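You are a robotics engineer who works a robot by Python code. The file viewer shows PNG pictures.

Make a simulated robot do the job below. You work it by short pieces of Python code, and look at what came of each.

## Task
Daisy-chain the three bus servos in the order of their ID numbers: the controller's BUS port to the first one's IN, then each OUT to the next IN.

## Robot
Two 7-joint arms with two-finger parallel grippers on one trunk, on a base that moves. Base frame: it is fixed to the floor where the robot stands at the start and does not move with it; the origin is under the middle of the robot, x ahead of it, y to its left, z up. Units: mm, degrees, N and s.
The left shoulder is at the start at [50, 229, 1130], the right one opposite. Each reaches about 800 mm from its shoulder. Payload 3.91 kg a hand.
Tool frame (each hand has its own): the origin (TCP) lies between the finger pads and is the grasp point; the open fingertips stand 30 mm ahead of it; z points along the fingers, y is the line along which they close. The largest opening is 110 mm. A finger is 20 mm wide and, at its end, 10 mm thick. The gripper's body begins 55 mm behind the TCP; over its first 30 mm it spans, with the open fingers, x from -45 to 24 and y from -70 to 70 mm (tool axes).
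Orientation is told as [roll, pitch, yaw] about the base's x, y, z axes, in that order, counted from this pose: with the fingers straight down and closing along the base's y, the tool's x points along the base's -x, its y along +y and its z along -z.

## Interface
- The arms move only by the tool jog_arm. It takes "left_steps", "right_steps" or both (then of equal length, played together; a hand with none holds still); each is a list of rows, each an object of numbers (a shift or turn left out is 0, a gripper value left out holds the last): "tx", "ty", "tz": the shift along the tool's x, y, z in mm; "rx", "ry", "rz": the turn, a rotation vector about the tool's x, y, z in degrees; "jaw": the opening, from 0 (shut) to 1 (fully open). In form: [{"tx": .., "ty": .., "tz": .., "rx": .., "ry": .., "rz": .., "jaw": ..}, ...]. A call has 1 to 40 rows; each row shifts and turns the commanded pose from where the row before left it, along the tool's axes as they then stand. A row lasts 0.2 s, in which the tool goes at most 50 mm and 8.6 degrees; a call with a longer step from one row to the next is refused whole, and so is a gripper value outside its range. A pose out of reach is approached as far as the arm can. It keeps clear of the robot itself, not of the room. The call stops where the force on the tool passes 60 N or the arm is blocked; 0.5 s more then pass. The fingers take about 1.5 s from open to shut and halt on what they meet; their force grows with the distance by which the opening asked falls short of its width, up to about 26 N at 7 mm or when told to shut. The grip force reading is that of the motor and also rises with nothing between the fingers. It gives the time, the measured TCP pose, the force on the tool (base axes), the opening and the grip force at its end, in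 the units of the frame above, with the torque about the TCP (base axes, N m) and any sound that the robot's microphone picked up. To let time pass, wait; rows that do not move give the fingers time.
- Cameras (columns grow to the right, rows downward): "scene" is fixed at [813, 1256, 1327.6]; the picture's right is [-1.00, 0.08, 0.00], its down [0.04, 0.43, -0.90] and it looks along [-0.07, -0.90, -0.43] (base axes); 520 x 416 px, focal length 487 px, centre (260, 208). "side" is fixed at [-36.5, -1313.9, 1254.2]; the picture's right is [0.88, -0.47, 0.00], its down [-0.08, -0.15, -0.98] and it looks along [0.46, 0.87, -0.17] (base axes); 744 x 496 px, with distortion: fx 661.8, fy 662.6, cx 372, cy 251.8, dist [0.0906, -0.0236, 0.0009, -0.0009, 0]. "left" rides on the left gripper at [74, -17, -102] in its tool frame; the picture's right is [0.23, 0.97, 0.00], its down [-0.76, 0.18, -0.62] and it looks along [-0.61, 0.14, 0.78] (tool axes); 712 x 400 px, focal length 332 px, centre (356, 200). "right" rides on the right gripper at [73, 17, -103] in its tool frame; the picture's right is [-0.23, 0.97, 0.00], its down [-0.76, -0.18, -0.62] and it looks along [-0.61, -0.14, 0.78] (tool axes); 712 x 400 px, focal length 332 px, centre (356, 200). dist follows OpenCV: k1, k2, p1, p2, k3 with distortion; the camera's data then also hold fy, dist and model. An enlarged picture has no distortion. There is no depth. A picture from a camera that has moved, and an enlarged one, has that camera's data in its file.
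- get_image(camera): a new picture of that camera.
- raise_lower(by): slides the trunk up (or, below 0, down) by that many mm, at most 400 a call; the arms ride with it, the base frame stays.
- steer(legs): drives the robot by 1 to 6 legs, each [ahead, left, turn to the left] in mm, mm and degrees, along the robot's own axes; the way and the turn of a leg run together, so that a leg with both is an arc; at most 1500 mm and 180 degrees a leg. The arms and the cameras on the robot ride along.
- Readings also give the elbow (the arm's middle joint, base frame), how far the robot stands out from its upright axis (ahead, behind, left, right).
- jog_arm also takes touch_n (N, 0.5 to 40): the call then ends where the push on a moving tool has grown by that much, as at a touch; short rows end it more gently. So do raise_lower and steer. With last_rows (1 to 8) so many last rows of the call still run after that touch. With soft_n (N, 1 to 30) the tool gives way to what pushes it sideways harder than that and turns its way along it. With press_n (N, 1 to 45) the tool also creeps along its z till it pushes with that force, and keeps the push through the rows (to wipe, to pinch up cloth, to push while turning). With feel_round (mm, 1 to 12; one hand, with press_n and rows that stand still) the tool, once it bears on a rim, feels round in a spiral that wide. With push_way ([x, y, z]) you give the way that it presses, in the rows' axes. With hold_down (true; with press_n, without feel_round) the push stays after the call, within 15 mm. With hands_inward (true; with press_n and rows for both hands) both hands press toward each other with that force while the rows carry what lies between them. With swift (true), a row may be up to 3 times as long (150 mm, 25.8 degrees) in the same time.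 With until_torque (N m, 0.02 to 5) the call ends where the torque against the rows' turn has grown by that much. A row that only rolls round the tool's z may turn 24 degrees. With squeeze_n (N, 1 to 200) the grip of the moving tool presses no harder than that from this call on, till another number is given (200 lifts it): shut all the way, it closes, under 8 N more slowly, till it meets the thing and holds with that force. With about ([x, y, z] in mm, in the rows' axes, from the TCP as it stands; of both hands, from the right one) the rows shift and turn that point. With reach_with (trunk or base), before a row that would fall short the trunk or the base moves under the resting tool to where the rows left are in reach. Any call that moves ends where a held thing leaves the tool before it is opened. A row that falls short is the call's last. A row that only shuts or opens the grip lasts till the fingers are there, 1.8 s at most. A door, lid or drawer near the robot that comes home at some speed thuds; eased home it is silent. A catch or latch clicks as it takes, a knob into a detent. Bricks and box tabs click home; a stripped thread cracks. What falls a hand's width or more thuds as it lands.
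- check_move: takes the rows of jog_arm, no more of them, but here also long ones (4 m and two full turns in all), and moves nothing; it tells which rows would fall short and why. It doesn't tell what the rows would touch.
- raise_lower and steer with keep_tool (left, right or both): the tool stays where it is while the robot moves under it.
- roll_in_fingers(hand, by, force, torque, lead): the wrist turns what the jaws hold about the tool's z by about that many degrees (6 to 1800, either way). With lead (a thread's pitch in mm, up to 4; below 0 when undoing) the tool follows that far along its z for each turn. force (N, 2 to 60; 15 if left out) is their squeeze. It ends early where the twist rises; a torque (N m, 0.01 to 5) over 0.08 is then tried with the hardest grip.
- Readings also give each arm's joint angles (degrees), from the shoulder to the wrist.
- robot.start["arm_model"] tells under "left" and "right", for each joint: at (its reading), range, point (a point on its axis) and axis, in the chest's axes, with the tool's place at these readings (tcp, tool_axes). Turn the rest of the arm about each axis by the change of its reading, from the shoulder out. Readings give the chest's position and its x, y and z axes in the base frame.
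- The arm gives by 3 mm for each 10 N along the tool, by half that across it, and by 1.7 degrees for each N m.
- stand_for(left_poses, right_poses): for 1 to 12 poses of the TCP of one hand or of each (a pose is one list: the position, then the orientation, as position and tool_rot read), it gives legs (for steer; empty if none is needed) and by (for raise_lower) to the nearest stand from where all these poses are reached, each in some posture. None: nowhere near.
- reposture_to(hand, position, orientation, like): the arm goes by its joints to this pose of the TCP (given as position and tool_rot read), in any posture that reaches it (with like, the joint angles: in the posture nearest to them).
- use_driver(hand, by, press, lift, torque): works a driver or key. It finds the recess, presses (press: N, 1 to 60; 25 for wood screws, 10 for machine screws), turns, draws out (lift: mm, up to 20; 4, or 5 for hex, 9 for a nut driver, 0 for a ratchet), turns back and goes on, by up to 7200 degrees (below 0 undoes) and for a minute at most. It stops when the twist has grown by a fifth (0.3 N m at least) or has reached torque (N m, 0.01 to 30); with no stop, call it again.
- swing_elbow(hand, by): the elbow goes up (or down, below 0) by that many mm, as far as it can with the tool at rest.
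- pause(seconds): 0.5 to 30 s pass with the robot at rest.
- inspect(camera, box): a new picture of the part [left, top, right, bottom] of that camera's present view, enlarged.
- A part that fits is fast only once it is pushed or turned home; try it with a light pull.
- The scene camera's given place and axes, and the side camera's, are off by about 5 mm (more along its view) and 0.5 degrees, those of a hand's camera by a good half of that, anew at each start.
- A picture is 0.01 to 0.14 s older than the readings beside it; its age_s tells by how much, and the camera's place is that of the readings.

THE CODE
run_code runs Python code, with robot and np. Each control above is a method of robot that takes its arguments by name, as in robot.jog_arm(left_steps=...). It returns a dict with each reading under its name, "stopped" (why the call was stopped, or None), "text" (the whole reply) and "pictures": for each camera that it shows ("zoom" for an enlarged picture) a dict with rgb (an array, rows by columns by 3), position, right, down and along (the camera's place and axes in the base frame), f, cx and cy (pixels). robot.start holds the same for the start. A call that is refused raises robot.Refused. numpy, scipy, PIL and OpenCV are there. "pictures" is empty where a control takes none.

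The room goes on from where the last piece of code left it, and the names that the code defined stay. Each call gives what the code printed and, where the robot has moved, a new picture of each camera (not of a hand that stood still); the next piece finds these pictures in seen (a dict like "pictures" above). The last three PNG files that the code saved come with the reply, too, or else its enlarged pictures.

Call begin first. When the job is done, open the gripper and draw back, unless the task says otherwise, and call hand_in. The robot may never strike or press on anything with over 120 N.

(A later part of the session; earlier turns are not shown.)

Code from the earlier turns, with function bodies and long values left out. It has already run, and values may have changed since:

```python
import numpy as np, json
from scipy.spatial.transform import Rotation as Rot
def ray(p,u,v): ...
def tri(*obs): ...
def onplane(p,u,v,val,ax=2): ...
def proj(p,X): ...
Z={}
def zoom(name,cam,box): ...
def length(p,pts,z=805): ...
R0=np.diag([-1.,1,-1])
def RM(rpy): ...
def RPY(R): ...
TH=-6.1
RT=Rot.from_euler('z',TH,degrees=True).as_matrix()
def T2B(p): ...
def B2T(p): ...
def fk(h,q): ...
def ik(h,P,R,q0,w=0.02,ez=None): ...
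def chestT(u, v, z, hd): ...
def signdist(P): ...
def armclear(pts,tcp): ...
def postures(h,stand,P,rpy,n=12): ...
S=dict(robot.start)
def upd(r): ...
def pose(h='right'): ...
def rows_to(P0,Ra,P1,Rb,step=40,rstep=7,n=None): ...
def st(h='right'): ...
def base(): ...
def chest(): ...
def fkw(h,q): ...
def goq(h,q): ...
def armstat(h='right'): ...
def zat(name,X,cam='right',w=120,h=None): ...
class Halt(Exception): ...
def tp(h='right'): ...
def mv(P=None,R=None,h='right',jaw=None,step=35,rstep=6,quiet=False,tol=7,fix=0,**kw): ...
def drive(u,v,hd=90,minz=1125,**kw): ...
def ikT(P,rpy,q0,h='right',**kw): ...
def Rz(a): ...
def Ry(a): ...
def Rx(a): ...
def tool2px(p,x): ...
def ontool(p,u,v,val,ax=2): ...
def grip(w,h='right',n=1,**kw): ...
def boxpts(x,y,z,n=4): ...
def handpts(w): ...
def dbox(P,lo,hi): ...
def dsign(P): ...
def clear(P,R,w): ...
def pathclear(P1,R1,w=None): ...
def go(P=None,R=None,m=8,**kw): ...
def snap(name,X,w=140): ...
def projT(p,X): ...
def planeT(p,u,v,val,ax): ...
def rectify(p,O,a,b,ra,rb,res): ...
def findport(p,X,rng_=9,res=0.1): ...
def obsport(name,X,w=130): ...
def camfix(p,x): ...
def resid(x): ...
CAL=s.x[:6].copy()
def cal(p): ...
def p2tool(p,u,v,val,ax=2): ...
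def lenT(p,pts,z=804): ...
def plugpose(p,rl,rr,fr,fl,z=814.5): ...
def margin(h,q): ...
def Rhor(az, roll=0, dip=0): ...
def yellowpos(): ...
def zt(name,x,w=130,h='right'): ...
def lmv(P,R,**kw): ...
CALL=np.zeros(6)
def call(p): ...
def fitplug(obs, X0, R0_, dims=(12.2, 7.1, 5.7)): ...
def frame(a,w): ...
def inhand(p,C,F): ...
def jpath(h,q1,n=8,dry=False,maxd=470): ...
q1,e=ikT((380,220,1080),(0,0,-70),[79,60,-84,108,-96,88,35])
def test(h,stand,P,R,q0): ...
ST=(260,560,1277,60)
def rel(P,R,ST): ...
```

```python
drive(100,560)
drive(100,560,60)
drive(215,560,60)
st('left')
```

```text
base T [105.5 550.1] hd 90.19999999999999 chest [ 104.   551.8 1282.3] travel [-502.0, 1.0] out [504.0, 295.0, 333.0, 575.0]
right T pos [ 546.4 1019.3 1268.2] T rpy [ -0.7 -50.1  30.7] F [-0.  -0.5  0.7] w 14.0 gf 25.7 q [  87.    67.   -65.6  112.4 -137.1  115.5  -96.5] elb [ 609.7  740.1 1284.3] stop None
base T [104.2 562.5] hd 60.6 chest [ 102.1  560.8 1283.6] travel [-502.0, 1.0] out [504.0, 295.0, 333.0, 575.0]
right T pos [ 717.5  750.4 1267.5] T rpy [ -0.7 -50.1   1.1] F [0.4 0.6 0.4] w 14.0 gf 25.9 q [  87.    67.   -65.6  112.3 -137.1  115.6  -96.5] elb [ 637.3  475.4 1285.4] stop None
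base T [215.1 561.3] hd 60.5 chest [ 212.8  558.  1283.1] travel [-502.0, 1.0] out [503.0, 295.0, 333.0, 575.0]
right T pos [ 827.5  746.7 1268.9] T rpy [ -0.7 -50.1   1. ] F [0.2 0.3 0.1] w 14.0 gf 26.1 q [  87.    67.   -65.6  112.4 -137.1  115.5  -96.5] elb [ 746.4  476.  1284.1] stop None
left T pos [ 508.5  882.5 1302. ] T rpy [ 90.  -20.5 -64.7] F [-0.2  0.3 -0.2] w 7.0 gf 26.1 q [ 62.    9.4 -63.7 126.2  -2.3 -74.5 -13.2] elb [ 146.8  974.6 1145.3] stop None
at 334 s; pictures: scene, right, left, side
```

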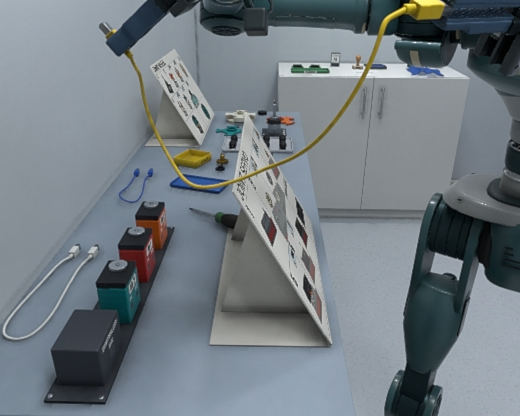

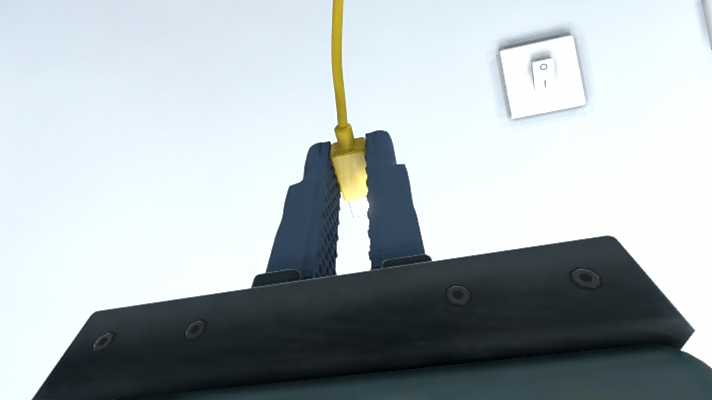

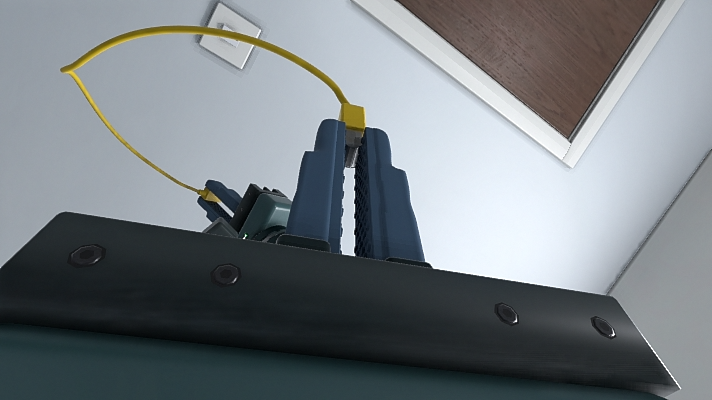

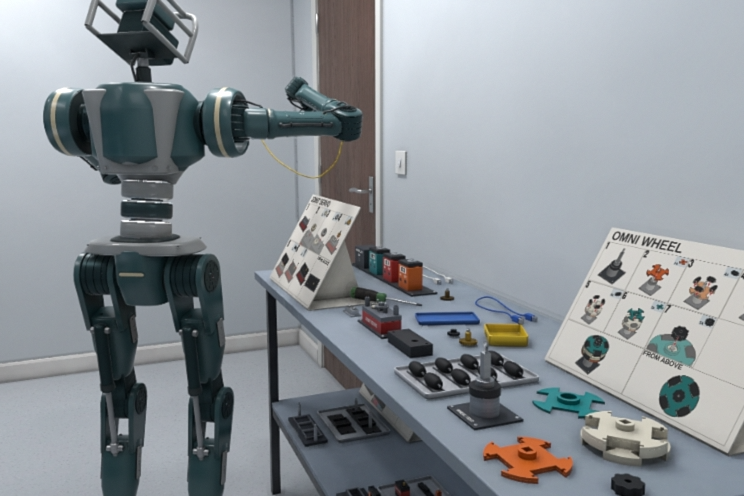

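```python
sc=seen['scene'];print([B2T(onplane(sc,*uv,470,1)) for uv in [(418,250),(402,330),(387,400)]])
drive(278,560,60)
def lgo(P,R,m=15,**kw):
    P0,Ra=tp('left');P=np.array(P,float);rv=Rot.from_matrix(Ra.T@R).as_rotvec();best=999
    hp=np.vstack(list(handpts(S['left_gripper_width']).values()))*[1,-1,1]
    for t in np.linspace(0,1,20):
        best=min(best,dsign(P0+(P-P0)*t+hp@(Ra@Rot.from_rotvec(rv*t).as_matrix()).T).min())
    if best<m: raise Halt(f'left clearance {best:.0f}')
    r=lmv(P,R,**kw)
    p,_,pts=fkw('left',np.array(S['left_joint angles']));W=pts@RT
    print('   left clear',round(best),'arm',round(dsign(np.linspace(W[3],W[5],20)).min()))
    return r
go((860,775,1130),(0,0,0),rstep=5)
lgo((640,870,1170),Rhor(20,90),step=20)
```

```text
[array([389.6, 514.3, 844.4]), array([396. , 515. , 649.4]), array([404.9, 516. , 447.9])]
base T [277.6 561.1] hd 60.4 chest [ 280.1  559.2 1281.6] travel [-502.0, 1.0] out [505.0, 295.0, 331.0, 578.0]
right T pos [ 894.8  748.5 1268.1] T rpy [ -0.7 -49.9   1.1] F [ 0.2  0.5 -0.9] w 14.0 gf 25.7 q [  87.    67.   -65.6  112.3 -137.   115.5  -96.5] elb [ 809.7  472.8 1282.3] stop None
right T pos [ 857.2  774.7 1130.5] T rpy [ 0.3 -0.1 -0.2] F [-0.1 -0.  -0.1] w 14.0 gf 26.0 q [ 72.1  63.6 -58.7  90.5 -98.1 104.7 -95.6] elb [ 806.3  484.7 1246.8] stop None
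   min clear fing-sign 126; arm axis to sign 186
left T pos [ 641.   871.  1168.7] T rpy [ 89.8  -0.4 -70.3] F [ 0.6 -0.8  0.1] w 7.0 gf 25.9 q [ 57.1   8.4 -80.6 109.1 -20.3 -54.8 -16.3] elb [ 207.2  953.5 1110.3] stop None
   left clear 136 arm 287
at 340 s; pictures: scene, right, left, side
```

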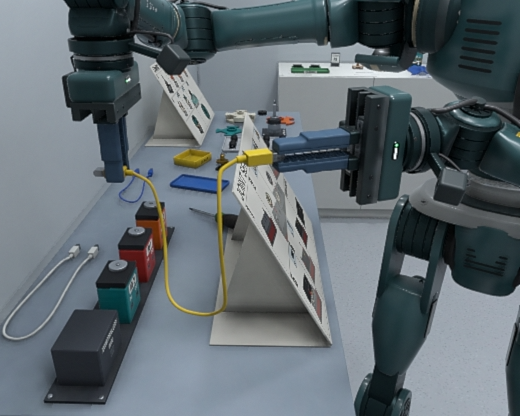

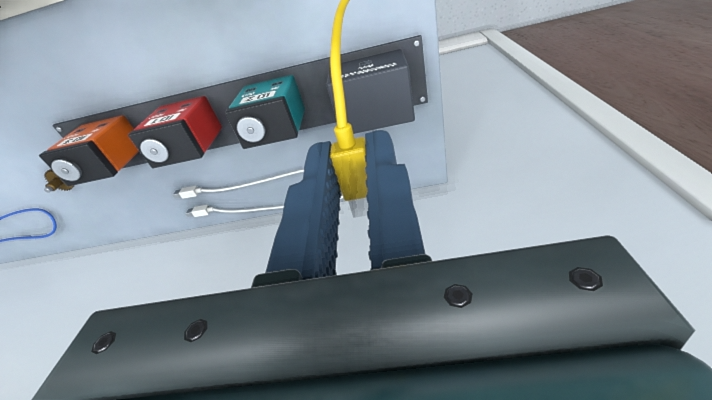

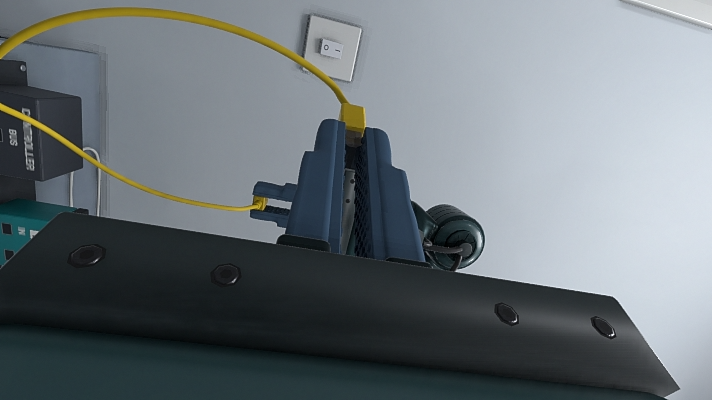

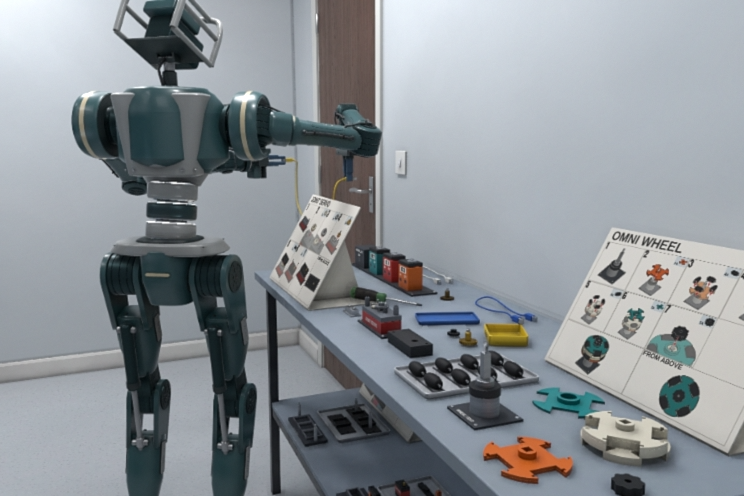

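```python
P,R=tp();k0=zat('k0',P+R@[-5,0,22],cam='scene',w=75)
print([projT(k0,P+R@np.array(x,float))[0] for x in [(10,7,30),(-10,7,30),(-10,17,30),(10,17,30),(-30.5,6,24)]])
go((850,779,980),(0,0,-0.7),step=20)
go((850,779,861),(0,0,-0.7),step=12,m=5,fix=1)
k1=cal(zt('k1',(-30,0,24),w=130));k2=zat('k2',(880,779,835),cam='scene',w=75)
```

```text
[array([341. , 264.1]), array([229.3, 262.6]), array([212.3, 283.7]), array([325.8, 285.3]), array([112. , 227.4])]
right T pos [853.3 779.8 977.3] T rpy [-0.1 -0.2 -0.2] F [ 0.4  0.9 -0.1] w 14.0 gf 26.0 q [  56.6   61.1  -63.    87.4 -105.6   86.5  -96.3] elb [ 797.6  483.2 1192.6] stop None
   min clear cam-sign 28; arm axis to sign 139
right T pos [851.4 778.  861.2] T rpy [ 0.2  0.2 -0.5] F [-0.5  0.9 -1.3] w 14.0 gf 26.3 q [  47.5   54.3  -66.8   75.7 -110.    72.1  -99.5] elb [ 781.8  501.8 1149.3] stop None
   min clear body-servos 19; arm axis to sign 92
at 346 s; pictures: scene, right, side, 502_zoom.png, 509_zoom.png, 511_zoom.png
```

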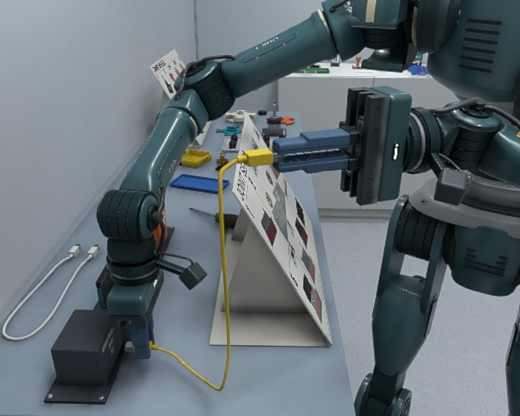

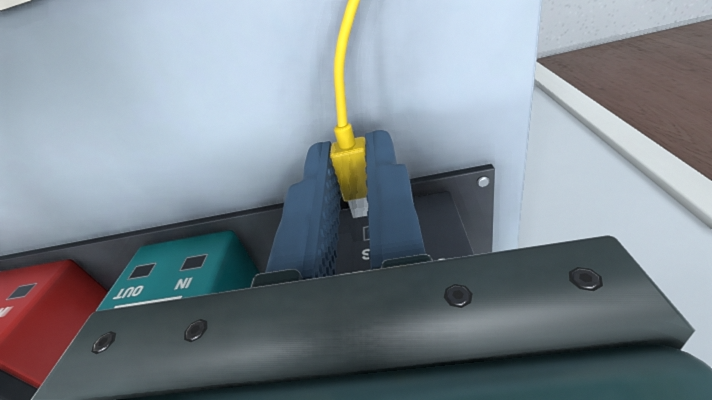

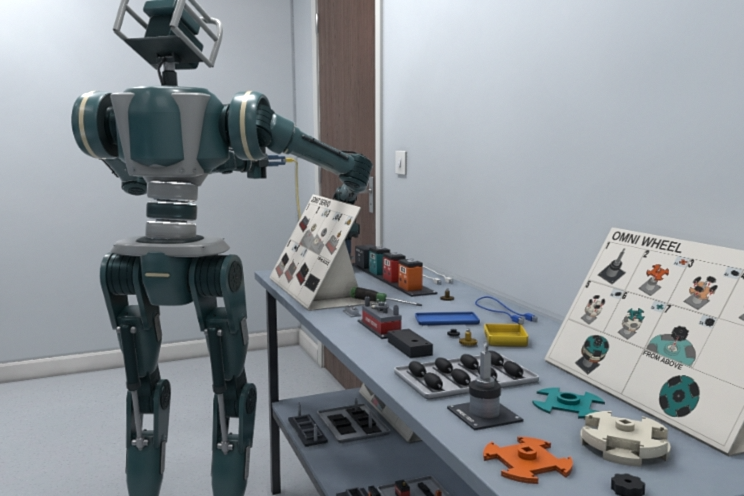

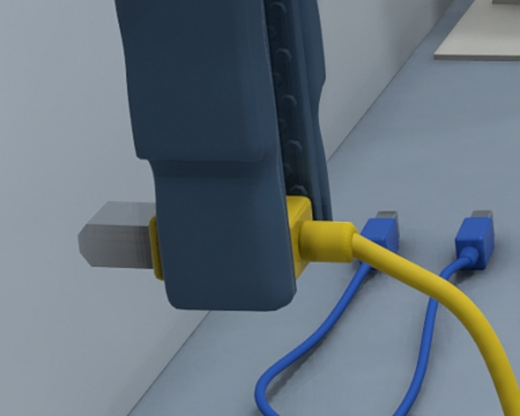

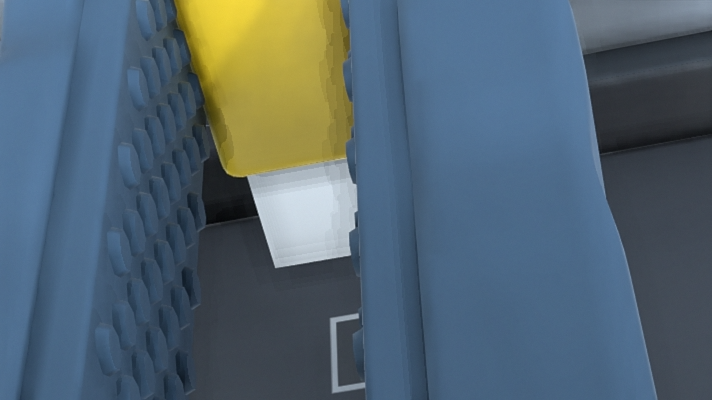

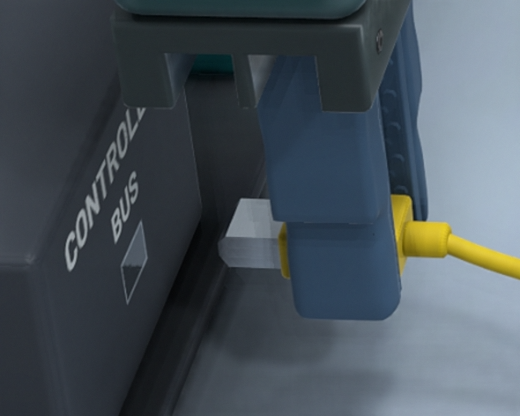

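```python
print('nose left edge (tool)',p2tool(k1,247,177,19.1),p2tool(k1,275,267,19.1))
P,R=B2T(k1['P']),RT.T@k1['R']
for U in (894,896,898):
    a,b=planeT(k1,330,318,U,0),planeT(k1,333,393,U,0);print(U,a,b,'tool',R.T@((a+b)/2-P))
# scene view, shifted so that the nose matches
for x,uv in [((-26.7,6,19.1),(226,236)),((-26.7,-6,19.1),(240,199)),((-26.7,6,27.3),(228,267))]: print(np.array(uv)-projT(k2,P+R@np.array(x))[0])
off=np.mean([np.array(uv)-projT(k2,P+R@np.array(x))[0] for x,uv in [((-26.7,6,19.1),(226,236)),((-26.7,-6,19.1),(240,199)),((-26.7,6,27.3),(228,267))]],0)
for uv,uv2 in [((144,221),(333,393)),((147,255),(330,318))]:
    X,e=tri((k2,*(np.array(uv)-off)),(k1,*uv2));print(B2T(X),e,R.T@(B2T(X)-P))
r=upd(robot.swing_elbow(hand='right',by=60));st()
```

```text
nose left edge (tool) [-16.8  -5.8  19.1] [-27.2  -5.8  19.1]
894 [894.  773.7 832.8] [894.  773.8 843. ] tool [-42.7  -3.9  23.1]
896 [896.  773.3 830.6] [896.  773.4 841. ] tool [-44.7  -4.3  25.2]
898 [898.  772.9 828.4] [898. 773. 839.] tool [-46.7  -4.7  27.3]
[-33.1  37.1]
[-34.4  38.2]
[-35.7  37.8]
[899.4 772.9 836.8] [0.5 0.5] [-48.1  -4.8  24.2]
[899.8 772.6 826.5] [0.1 0.1] [-48.5  -5.1  34.5]
right T pos [850.2 778.3 860. ] T rpy [ 0.3  0.2 -0.6] F [-0.9  0.2 -0.1] w 14.0 gf 26.4 q [  70.1   55.5 -102.5   75.7  -94.4   59.1  -96.3] elb [ 802.6  524.  1207.5] stop None
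at 347 s; pictures: scene, side
```

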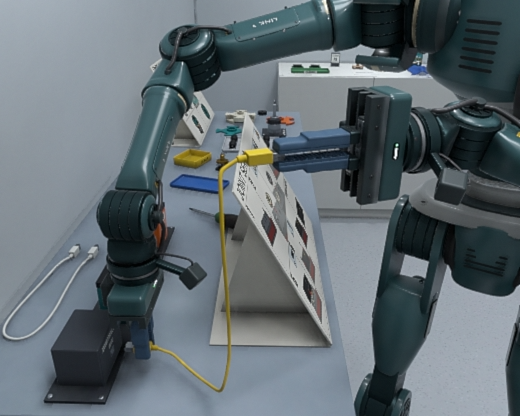

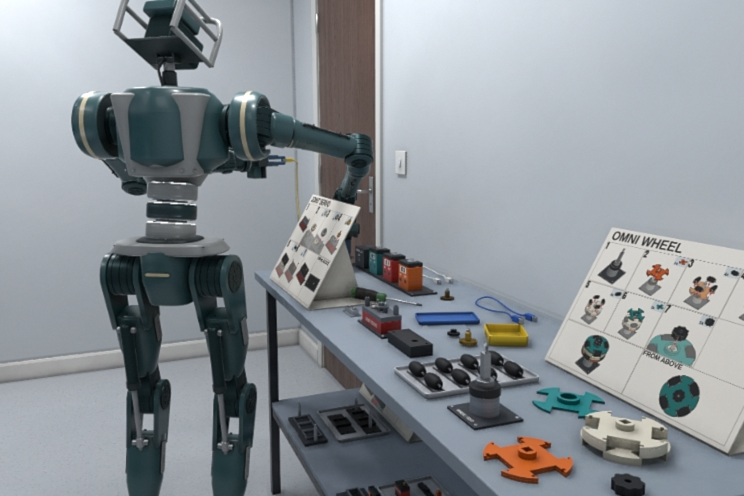

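```python
go((864,780.2,855.2),(0,0,-0.7),step=4,m=3,fix=2)
k1=cal(zt('k1',(-30,0,24),w=130));k2=zat('k2',(885,779,830),cam='scene',w=70)
```

```text
right T pos [862.5 778.7 855.3] T rpy [ 0.2  0.1 -1.1] F [ 0.5 -0.8 -0.3] w 14.0 gf 26.2 q [  69.1   54.4 -101.7   71.4  -92.8   58.8  -99.4] elb [ 800.3  528.7 1200.6] stop None
   min clear body-servos 13; arm axis to sign 119
at 349 s; pictures: scene, right, side, 520_zoom.png, 522_zoom.png
```

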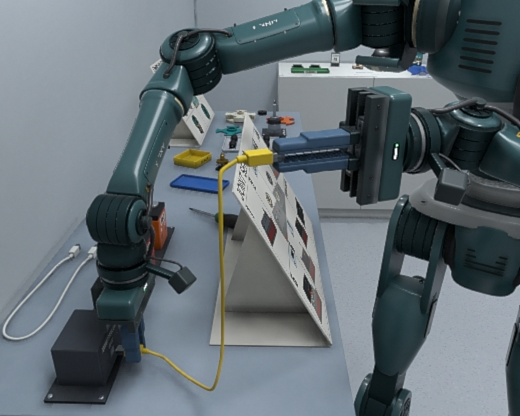

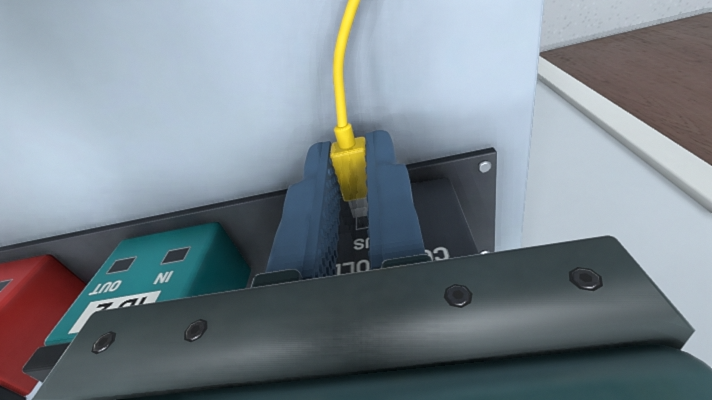

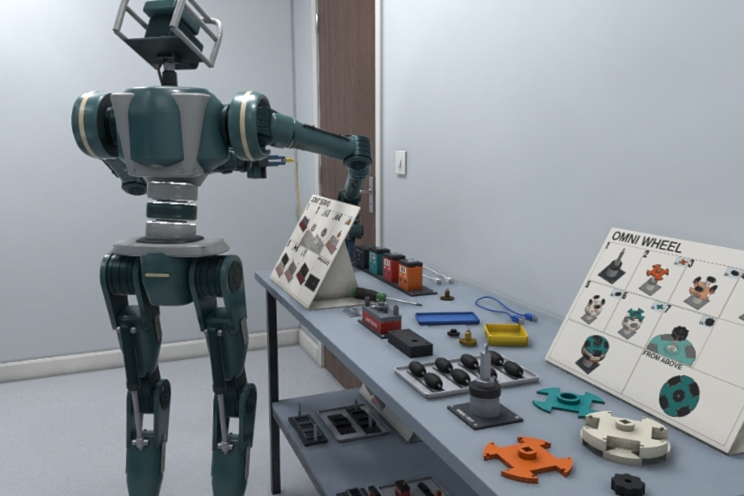

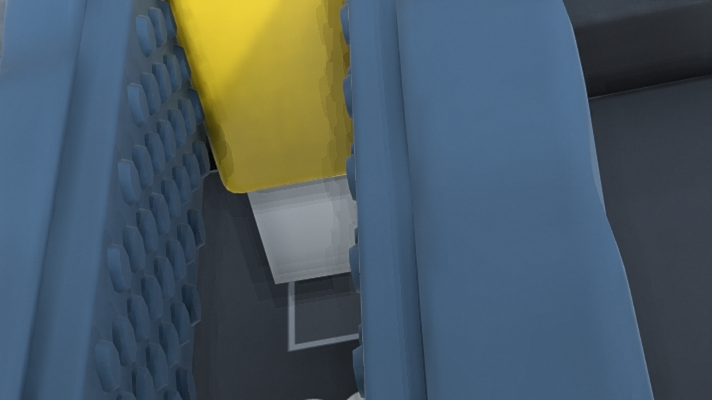

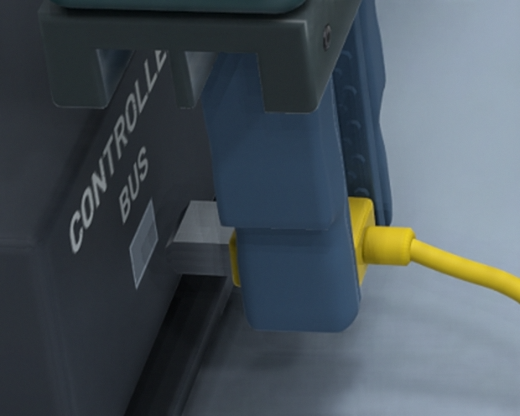

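```python
P,R=B2T(k1['P']),RT.T@k1['R']
print('nose left edge (tool)',p2tool(k1,248,193,19.1),p2tool(k1,275,284,19.1))
off=np.mean([np.array(uv)-projT(k2,P+R@np.array(x))[0] for x,uv in [((-26.7,6,19.1),(174,241)),((-26.7,-6,19.1),(190,201)),((-26.7,6,27.3),(177,274))]],0)
X,e=tri((k2,*(np.array((152,200))-off)),(k1,288,351));print(B2T(X),e,R.T@(B2T(X)-P),'-> centre',R.T@(B2T(X)-P)+[0,7.35,5.35])
print('ID2',findport(cal(snap('tmp',(897,671,832))),(897,671,832))[1:])
```

```text
nose left edge (tool) [-19.   -6.1  19.1] [-29.4  -6.2  19.1]
[897.6 771.9 837. ] [1.2 1.2] [-35.2  -6.1  18.2] -> centre [-35.2   1.2  23.6]
ID2 (array([897. , 671.9, 834.1]), np.float32(0.975802), np.float64(0.96))
at 349 s; pictures: 525_zoom.png
```

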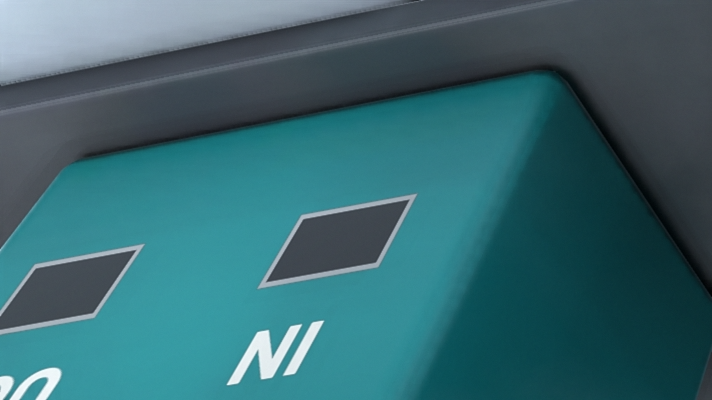

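```python
NOM={}
for h in ('left','right'):
    p=robot.start['pictures'][h];P=np.array(robot.start[h+'_position']);R=RM(robot.start[h+'_tool_rot'])
    NOM[h]=(R.T@(p['position']-P),R.T@np.column_stack([p['right'],p['down'],p['along']]));print(NOM[h][0])
def setpose(p,h):
    p=dict(p);R=np.column_stack([p['right'],p['down'],p['along']])@np.linalg.inv(NOM[h][1]);U,_,Vt=np.linalg.svd(R);R=U@Vt
    p['R']=R;p['P']=p['position']-R@NOM[h][0];return p
def cal(p): return camfix(setpose(p,'right'),CAL)
def call(p): return camfix(setpose(p,'left'),CALL)
k1=cal(Z['k1']);print(B2T(k1['P']),p2tool(k1,248,193,19.1),p2tool(k1,275,284,19.1))
def jog(rows,h='right',**kw):
    r=upd(robot.jog_arm(**{h+'_steps':rows},**kw));st(h)
    for k in r:
        if 'sound' in k or 'felt' in k: print(k,r[k])
    ex=[l for l in r['text'].split('\n') if not l.startswith(('left_','right_','time_s','trunk','robot x','stands','chest'))];print(ex)
    return r
jog([{'ty':1.4,'tx':-2},{},{}])
k1=cal(zt('k1',(-30,0,24),w=110))
```

```text
[  71.9  -16.4 -102.2]
[  73.9   16.5 -103.4]
[865.4 780.  855.4] [-16.   -7.5  19.1] [-26.4  -7.6  19.1]
right T pos [864.5 779.6 856.3] T rpy [ 0.2  0.3 -1.1] F [ 0.6  0.1 -0.8] w 14.0 gf 25.8 q [  69.1   54.2 -101.6   70.9  -92.7   58.9  -99.7] elb [ 800.5  530.1 1199.7] stop None
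["right joints allow a turn about the tool's z of: [270.0, -70.0]"]
at 350 s; pictures: scene, side, 528_zoom.png
```

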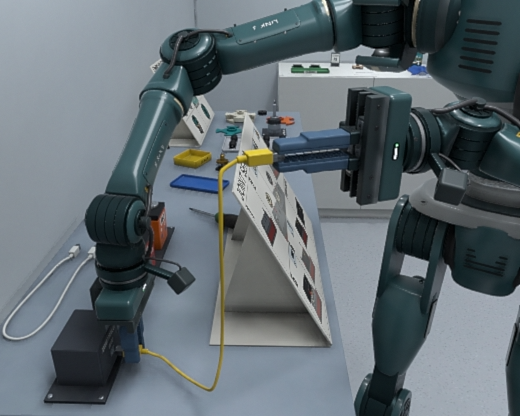

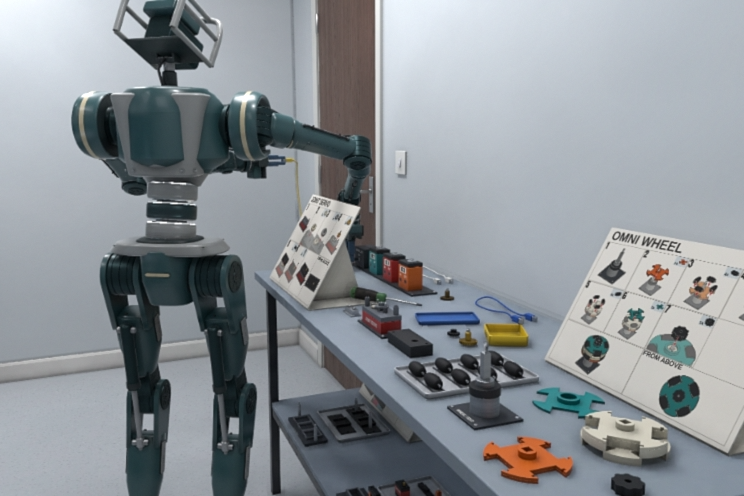

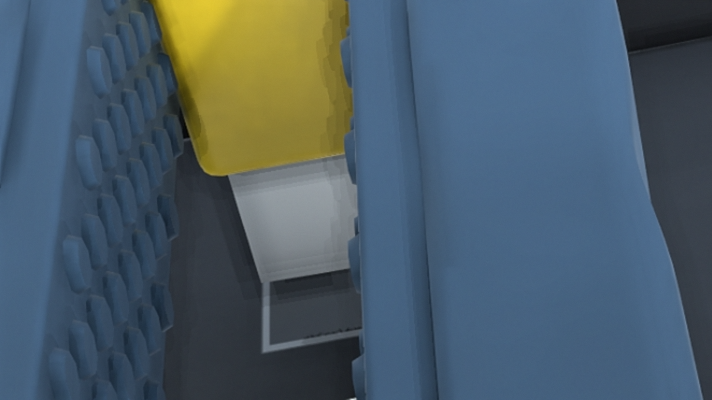

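```python
NOM['right']=(np.array([73,17,-103.]),NOM['right'][1]);NOM['left']=(np.array([74,-17,-102.]),NOM['left'][1])
q=cal(Z['v4']);a,b,c_=p2tool(q,98,115,30),p2tool(q,545,20,30),p2tool(q,160,280,30);print(a,b,c_)
CAL[1]-=(a[1]+b[1])/2;CAL[0]-=(a[0]+c_[0])/2;print(CAL)
k1=cal(Z['k1']);print('nose edge',p2tool(k1,229,176,19.1),p2tool(k1,263,283,19.1),'port TL',p2tool(k1,262,353,-33,0))
r=jog([{'tx':-1.5}]*14,touch_n=8)
k1=cal(zt('k1',(-20,0,24),w=130));k2=zat('k2',(885,779,830),cam='scene',w=70)
```

```text
[  9.5 -22.3  30. ] [10. 20. 30.] [ -9.8 -22.2  30. ]
[ 2.3  2.2  2.3  0.1  0.2 -0.5]
nose edge [-16.4  -5.8  19.1] [-26.9  -5.7  19.1] port TL [-33.   -7.2  18.3]
right T pos [872.3 781.  854.7] T rpy [ 0.2  0.3 -1. ] F [-0.4  0.4 -2.9] w 14.0 gf 26.4 q [  68.8   53.8 -101.2   69.   -91.8   59.  -101.5] elb [ 796.4  531.3 1198.2] stop stopped in row 6 (right hand): the force on the tool changed by as much as was asked; the commanded pose now lies on the row's line, as far along as the tool got
["right joints allow a turn about the tool's z of: [270.0, -70.0]", "stopped in row 6 (right hand): the force on the tool changed by as much as was asked; the commanded pose now lies on the row's line, as far along as the tool got"]
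at 352 s; pictures: scene, right, side, 532_zoom.png, 534_zoom.png
```

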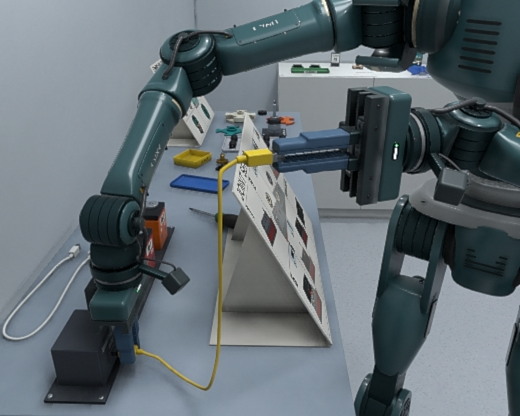

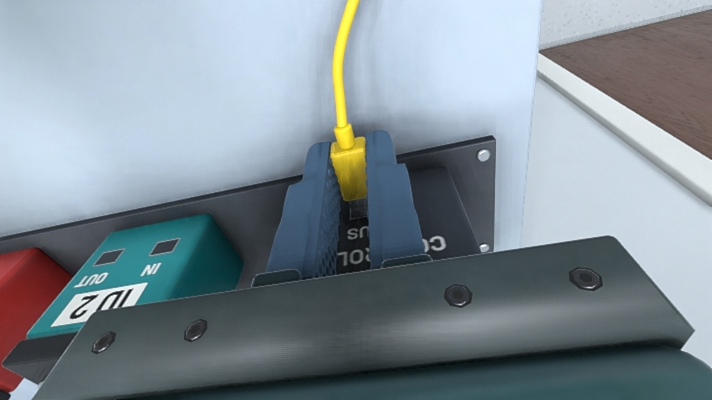

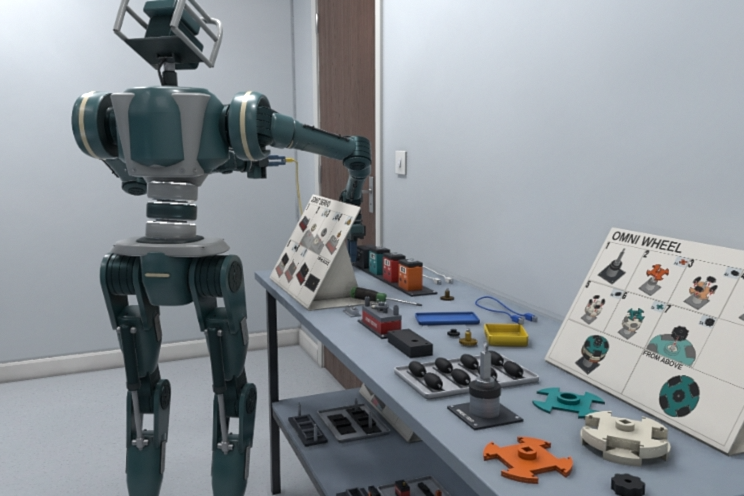

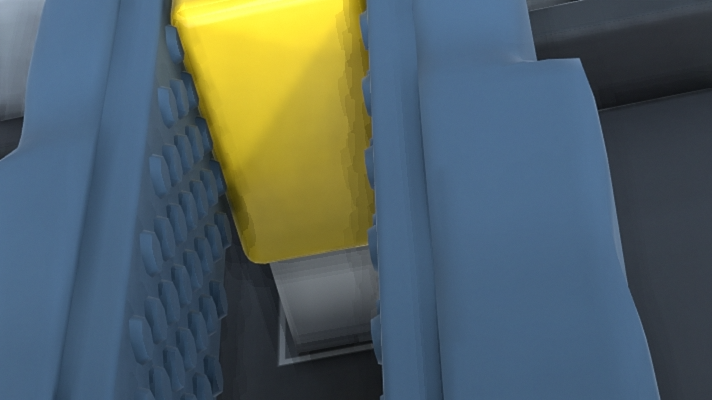

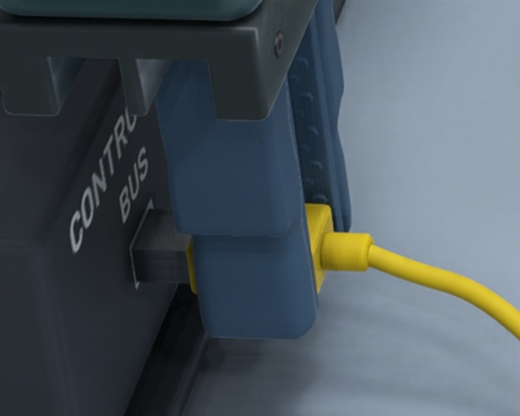

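```python
r=jog([{'tz':1.0,'tx':-0.5}]+[{'tx':-1.0}]*14,touch_n=12)
upd(robot.pause(seconds=0.5));st()
k1=cal(zt('k1',(-15,0,24),w=130));k2=zat('k2',(885,779,830),cam='scene',w=70)
```

```text
right T pos [879.3 780.9 854.3] T rpy [ 0.   0.9 -0.8] F [-11.3  -3.1   2.2] w 14.0 gf 25.8 q [  68.4   53.  -100.5   65.9  -89.9   59.7 -104.7] elb [ 795.   535.5 1197.4] stop None
["right joints allow a turn about the tool's z of: [270.0, -60.0]"]
right T pos [879.4 780.9 854.3] T rpy [ 0.   0.9 -0.8] F [-10.9  -2.7   1.6] w 14.0 gf 25.9 q [  68.4   52.9 -100.5   65.9  -90.    59.7 -104.7] elb [ 795.   535.5 1197.4] stop None
at 356 s; pictures: scene, right, side, 539_zoom.png, 541_zoom.png
```

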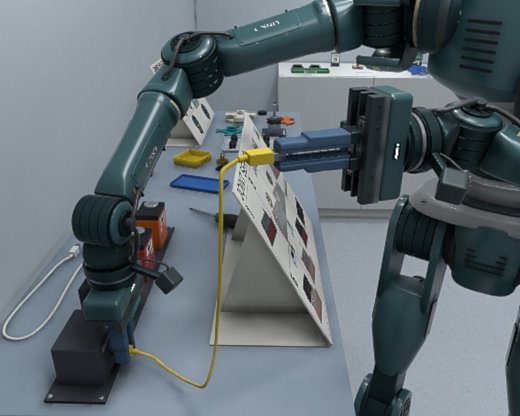

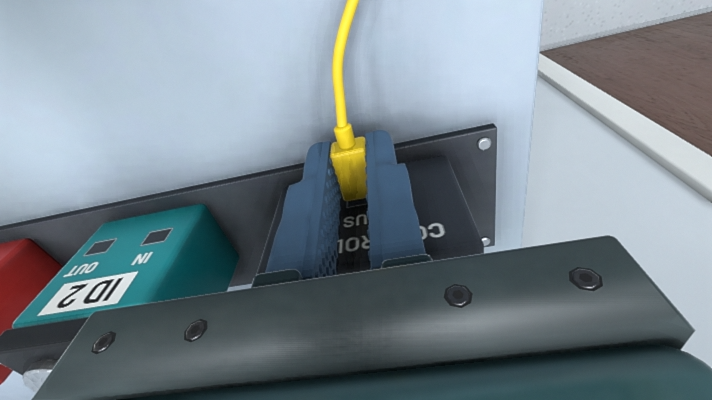

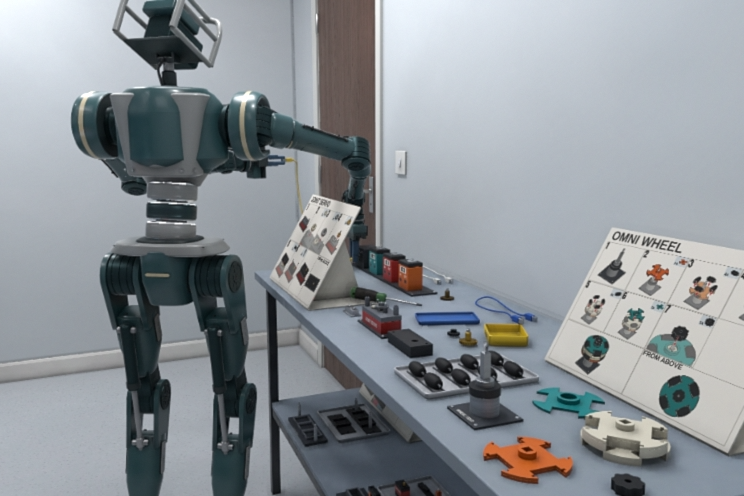

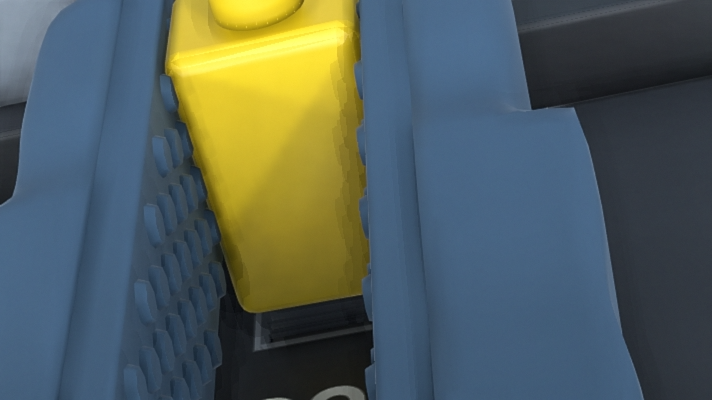

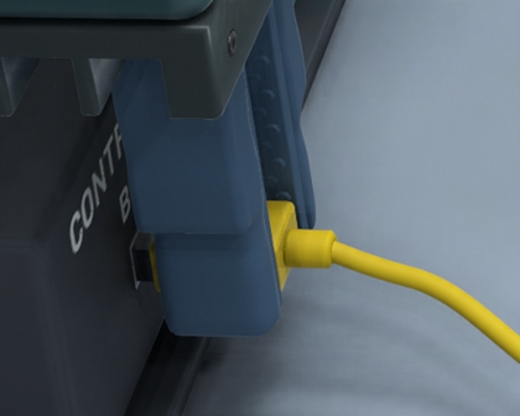

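```python
r=jog([{'ty':-0.7}]+[{}]*12,press_n=20,push_way=[-1,0,0])
k1=cal(zt('k1',(-15,0,24),w=130));k2=zat('k2',(885,779,830),cam='scene',w=70)
```

```text
right T pos [882.9 780.2 855.1] T rpy [-0.2  1.3 -0.8] F [-20.2  -3.8   1.9] w 14.0 gf 26.1 q [  68.1   52.4 -100.    63.7  -88.6   60.3 -106.9] elb [ 797.3  539.7 1194.3] stop None
["right joints allow a turn about the tool's z of: [280.0, -60.0]", 'heard: snap']
at 359 s; pictures: scene, right, side, 545_zoom.png, 547_zoom.png
```

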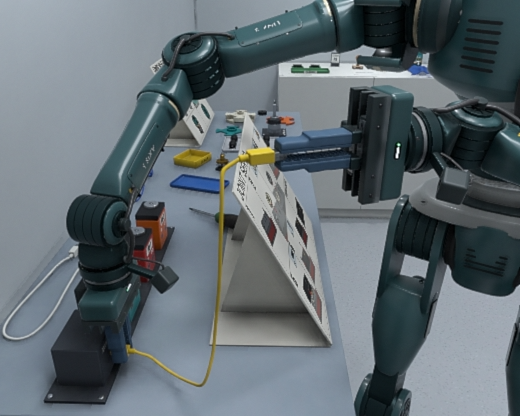

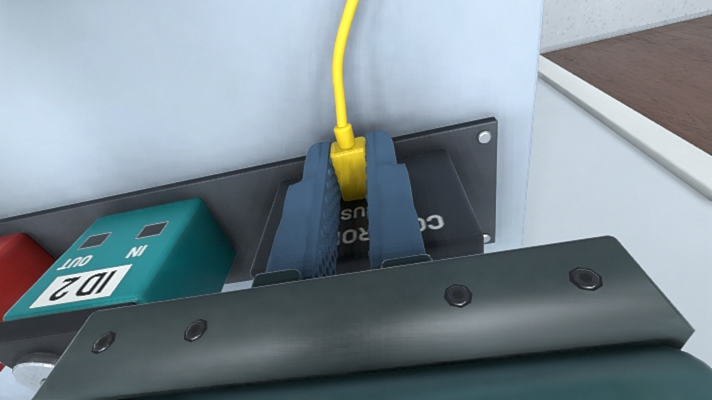

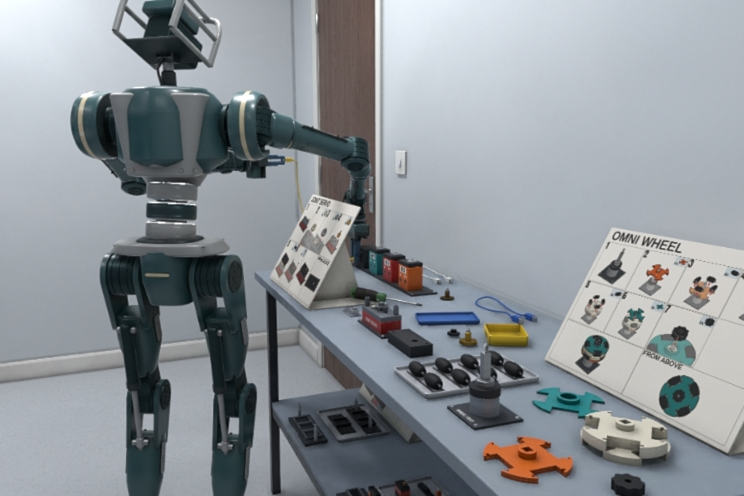

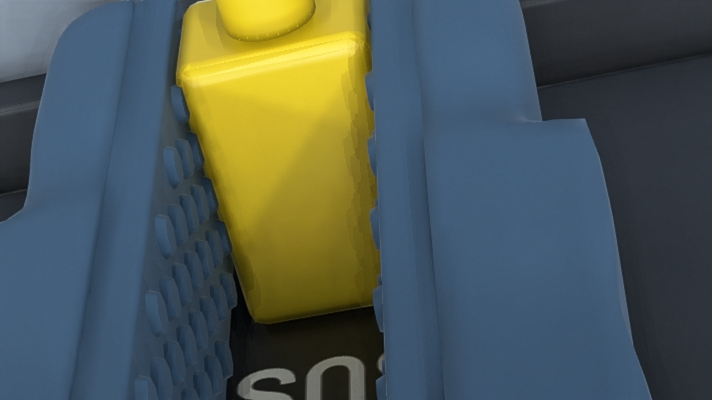

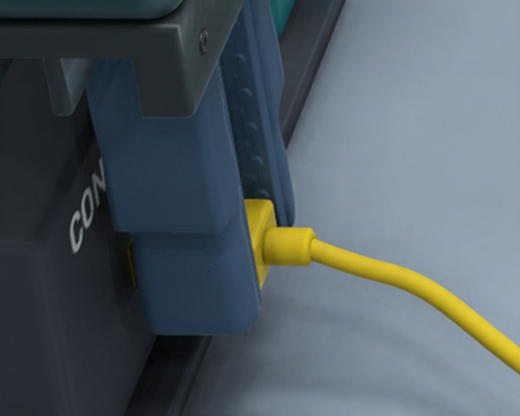

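```python
def F(h='right'): return RT.T@np.array(S[h+'_wrist_force'])
def pulltest(target=3.5):
    upd(robot.pause(seconds=0.5));u0=tp()[0][0];print('start',F(),u0.round(1))
    for i in range(22):
        f=F()[0]
        if f>target: break
        d=float(np.clip((target+0.7-f)*0.3,0.6,3))
        upd(robot.jog_arm(right_steps=[{'tx':d},{},{},{}]));print(round(d,1),F(),tp()[0])
        if tp()[0][0]<u0-3.5: print('MOVED OUT');break
pulltest()
k2=zat('k2',(885,779,830),cam='scene',w=70)
```

```text
start [-21.1  -3.9   2.5] 882.9
3.0 [-14.9  -2.6   1. ] [882.8 780.3 854.9]
3.0 [-11.1  -2.3   1.3] [882.6 780.2 854.8]
3.0 [-5.3 -0.7  0.4] [882.5 780.2 854.7]
2.8 [1.  0.3 0.4] [883.2 779.7 854.7]
1.0 [2.1 1.  0.3] [883.2 779.7 854.7]
0.6 [ 3.9  0.1 -0.5] [883.2 779.7 854.6]
at 364 s; pictures: scene, side, 557_zoom.png
```

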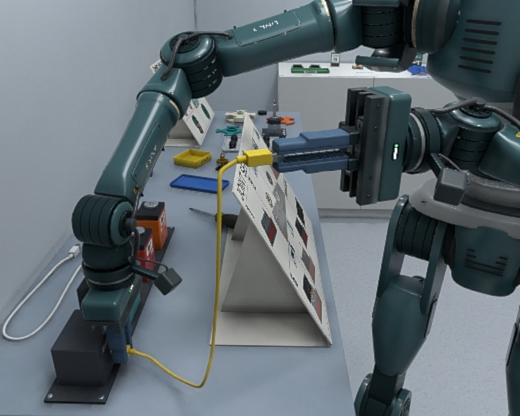

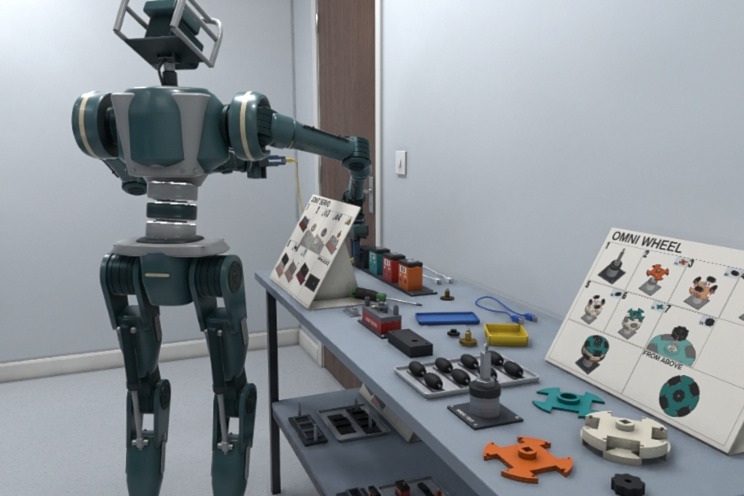

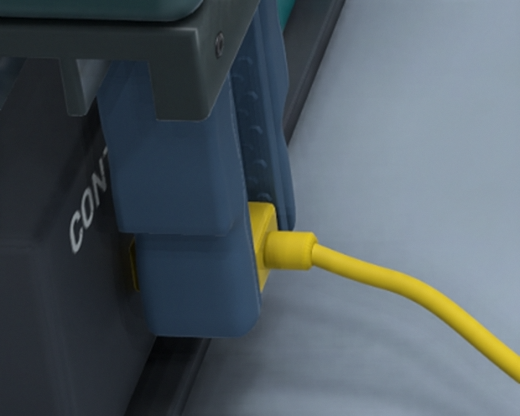

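```python
jog([{'tx':-2},{}]);grip(24)
P,R=tp();go(P+[-6,0,40],(0,0,-0.7),step=8,m=3)
k1=cal(snap('k1',(885,780,832),w=130))
go((865,740,1020),(0,0,0),step=20)
go((840,720,1160),(0,0,-20),step=20)
lgo((660,830,1130),Rhor(20,90),step=15)
go((780,790,1195),(0,0,-160),rstep=6,jaw=0.33)
```

```text
right T pos [883.2 779.7 854.7] T rpy [ 0.   0.  -0.9] F [ 0.7 -0.4 -0.3] w 14.0 gf 25.8 q [  68.4   53.1 -100.5   66.   -91.    59.5 -104.2] elb [ 798.1  534.9 1199. ] stop None
["right joints allow a turn about the tool's z of: [270.0, -60.0]"]
right T pos [883.2 779.7 854.6] T rpy [ 0.   0.  -0.9] F [ 0.5  0.1 -0.2] w 23.8 gf 0.1 q [  68.4   53.1 -100.5   66.   -91.    59.5 -104.2] elb [ 799.   535.1 1197.1] stop None
right T pos [877.  780.2 895.3] T rpy [ 0.1  0.  -0.9] F [ 0.3 -0.2 -0.7] w 23.8 gf 0.0 q [  72.8   57.   -99.7   73.6  -92.5   64.1 -100.7] elb [ 805.1  523.6 1219.3] stop None
   min clear fing-servos 4; arm axis to sign 138
right T pos [ 864.9  738.9 1018. ] T rpy [-0.1  0.1  0.1] F [ 0.5 -0.   1.1] w 23.8 gf 0.2 q [ 84.1  71.6 -94.5  93.4 -92.4  80.2 -97.5] elb [ 807.9  451.9 1259.6] stop None
   min clear fing-servos 11; arm axis to sign 196
right T pos [ 841.6  720.7 1162.1] T rpy [  0.4   0.  -19.9] F [0. 0. 0.] w 23.8 gf 0.1 q [ 95.9  75.6 -83.9 101.2 -86.2 100.9 -73.4] elb [ 801.7  427.7 1292.6] stop None
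   min clear cam-sign 48; arm axis to sign 221
left T pos [ 658.7  829.  1129. ] T rpy [ 90.1   0.1 -70.3] F [ 0.7  1.  -0.4] w 7.0 gf 25.8 q [ 50.4   2.1 -84.7 103.  -30.5 -55.3 -13.6] elb [ 229.4  919.6 1084.8] stop None
   left clear 87 arm 245
right T pos [ 779.1  788.8 1195.4] T rpy [   0.3   -0.1 -159.9] F [-0.4 -0.2  0.4] w 36.1 gf 0.0 q [ 98.4  61.8 -82.6 100.  -83.3 104.2  79.7] elb [ 810.   499.1 1312.6] stop None
   min clear fing-sign 96; arm axis to sign 235
at 378 s; pictures: scene, right, left, side, 564_zoom.png
```

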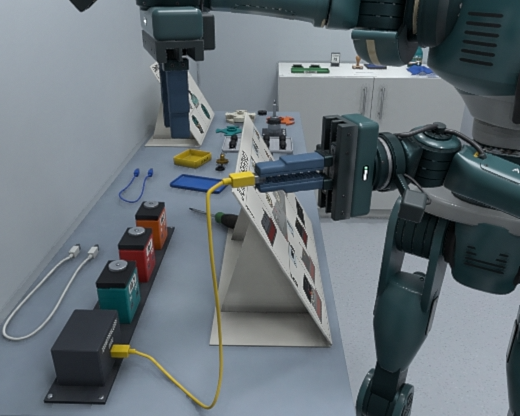

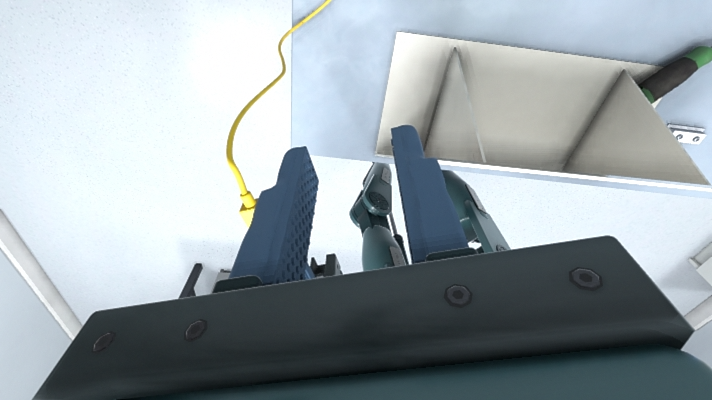

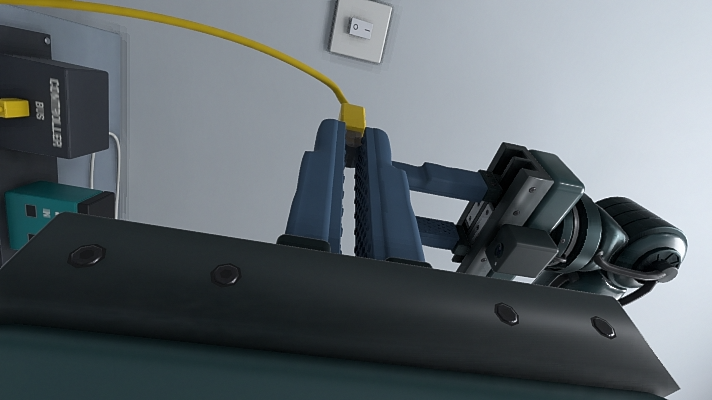

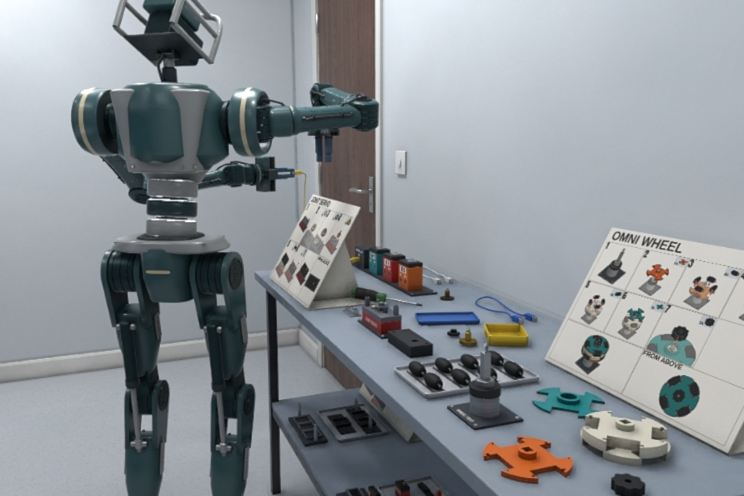

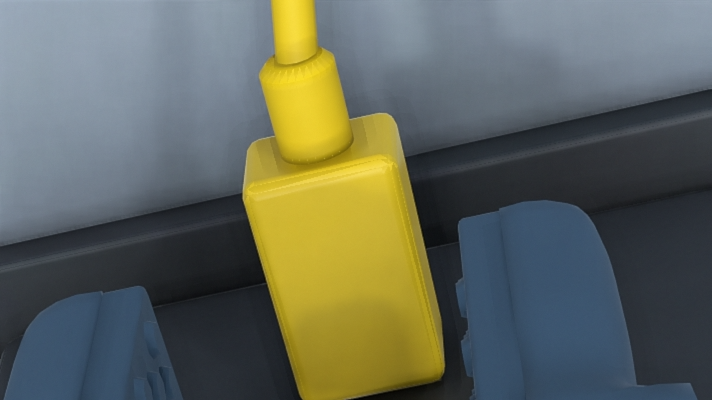

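```python
Pl,Rl_=tp('left');CB=Pl+Rl_@[0.5,0,47]
Rg=RM((0,0,np.degrees(np.arctan2(-Rl_[1,2],-Rl_[0,2]))))
go(CB+Rg@[3.5,0,-23.5-30],Rg,step=15,fix=1)
b1=cal(snap('b1',CB,w=150));print(b1['R'].T@(T2B(CB)-b1['P']))
go(CB+Rg@[3.5,0,-23.5],Rg,step=6,touch_n=3)
b2=cal(snap('b2',CB,w=150));print(b2['R'].T@(T2B(CB)-b2['P']));zat('k2',CB,cam='scene',w=75);
```

```text
right T pos [ 706.   848.1 1183. ] T rpy [  -0.     0.2 -159.9] F [0.1 0.  0.4] w 36.1 gf 0.1 q [ 97.1  49.1 -82.   99.9 -83.1 102.2  92.4] elb [ 798.5  570.5 1306.5] stop None
   min clear fing-sign 100; arm axis to sign 229
[-4.8  1.1 54.5]
right T pos [ 707.4  847.9 1152.4] T rpy [  -0.2   -0.2 -159.6] F [-0.4  0.4  0. ] w 36.1 gf 0.1 q [ 94.   50.  -83.1 101.3 -85.4  99.   91.9] elb [ 801.4  564.2 1292.1] stop None
   min clear fing-sign 89; arm axis to sign 221
[-4.7 -0.5 24.4]
at 382 s; pictures: scene, right, side, 578_zoom.png, 582_zoom.png, 584_zoom.png
```

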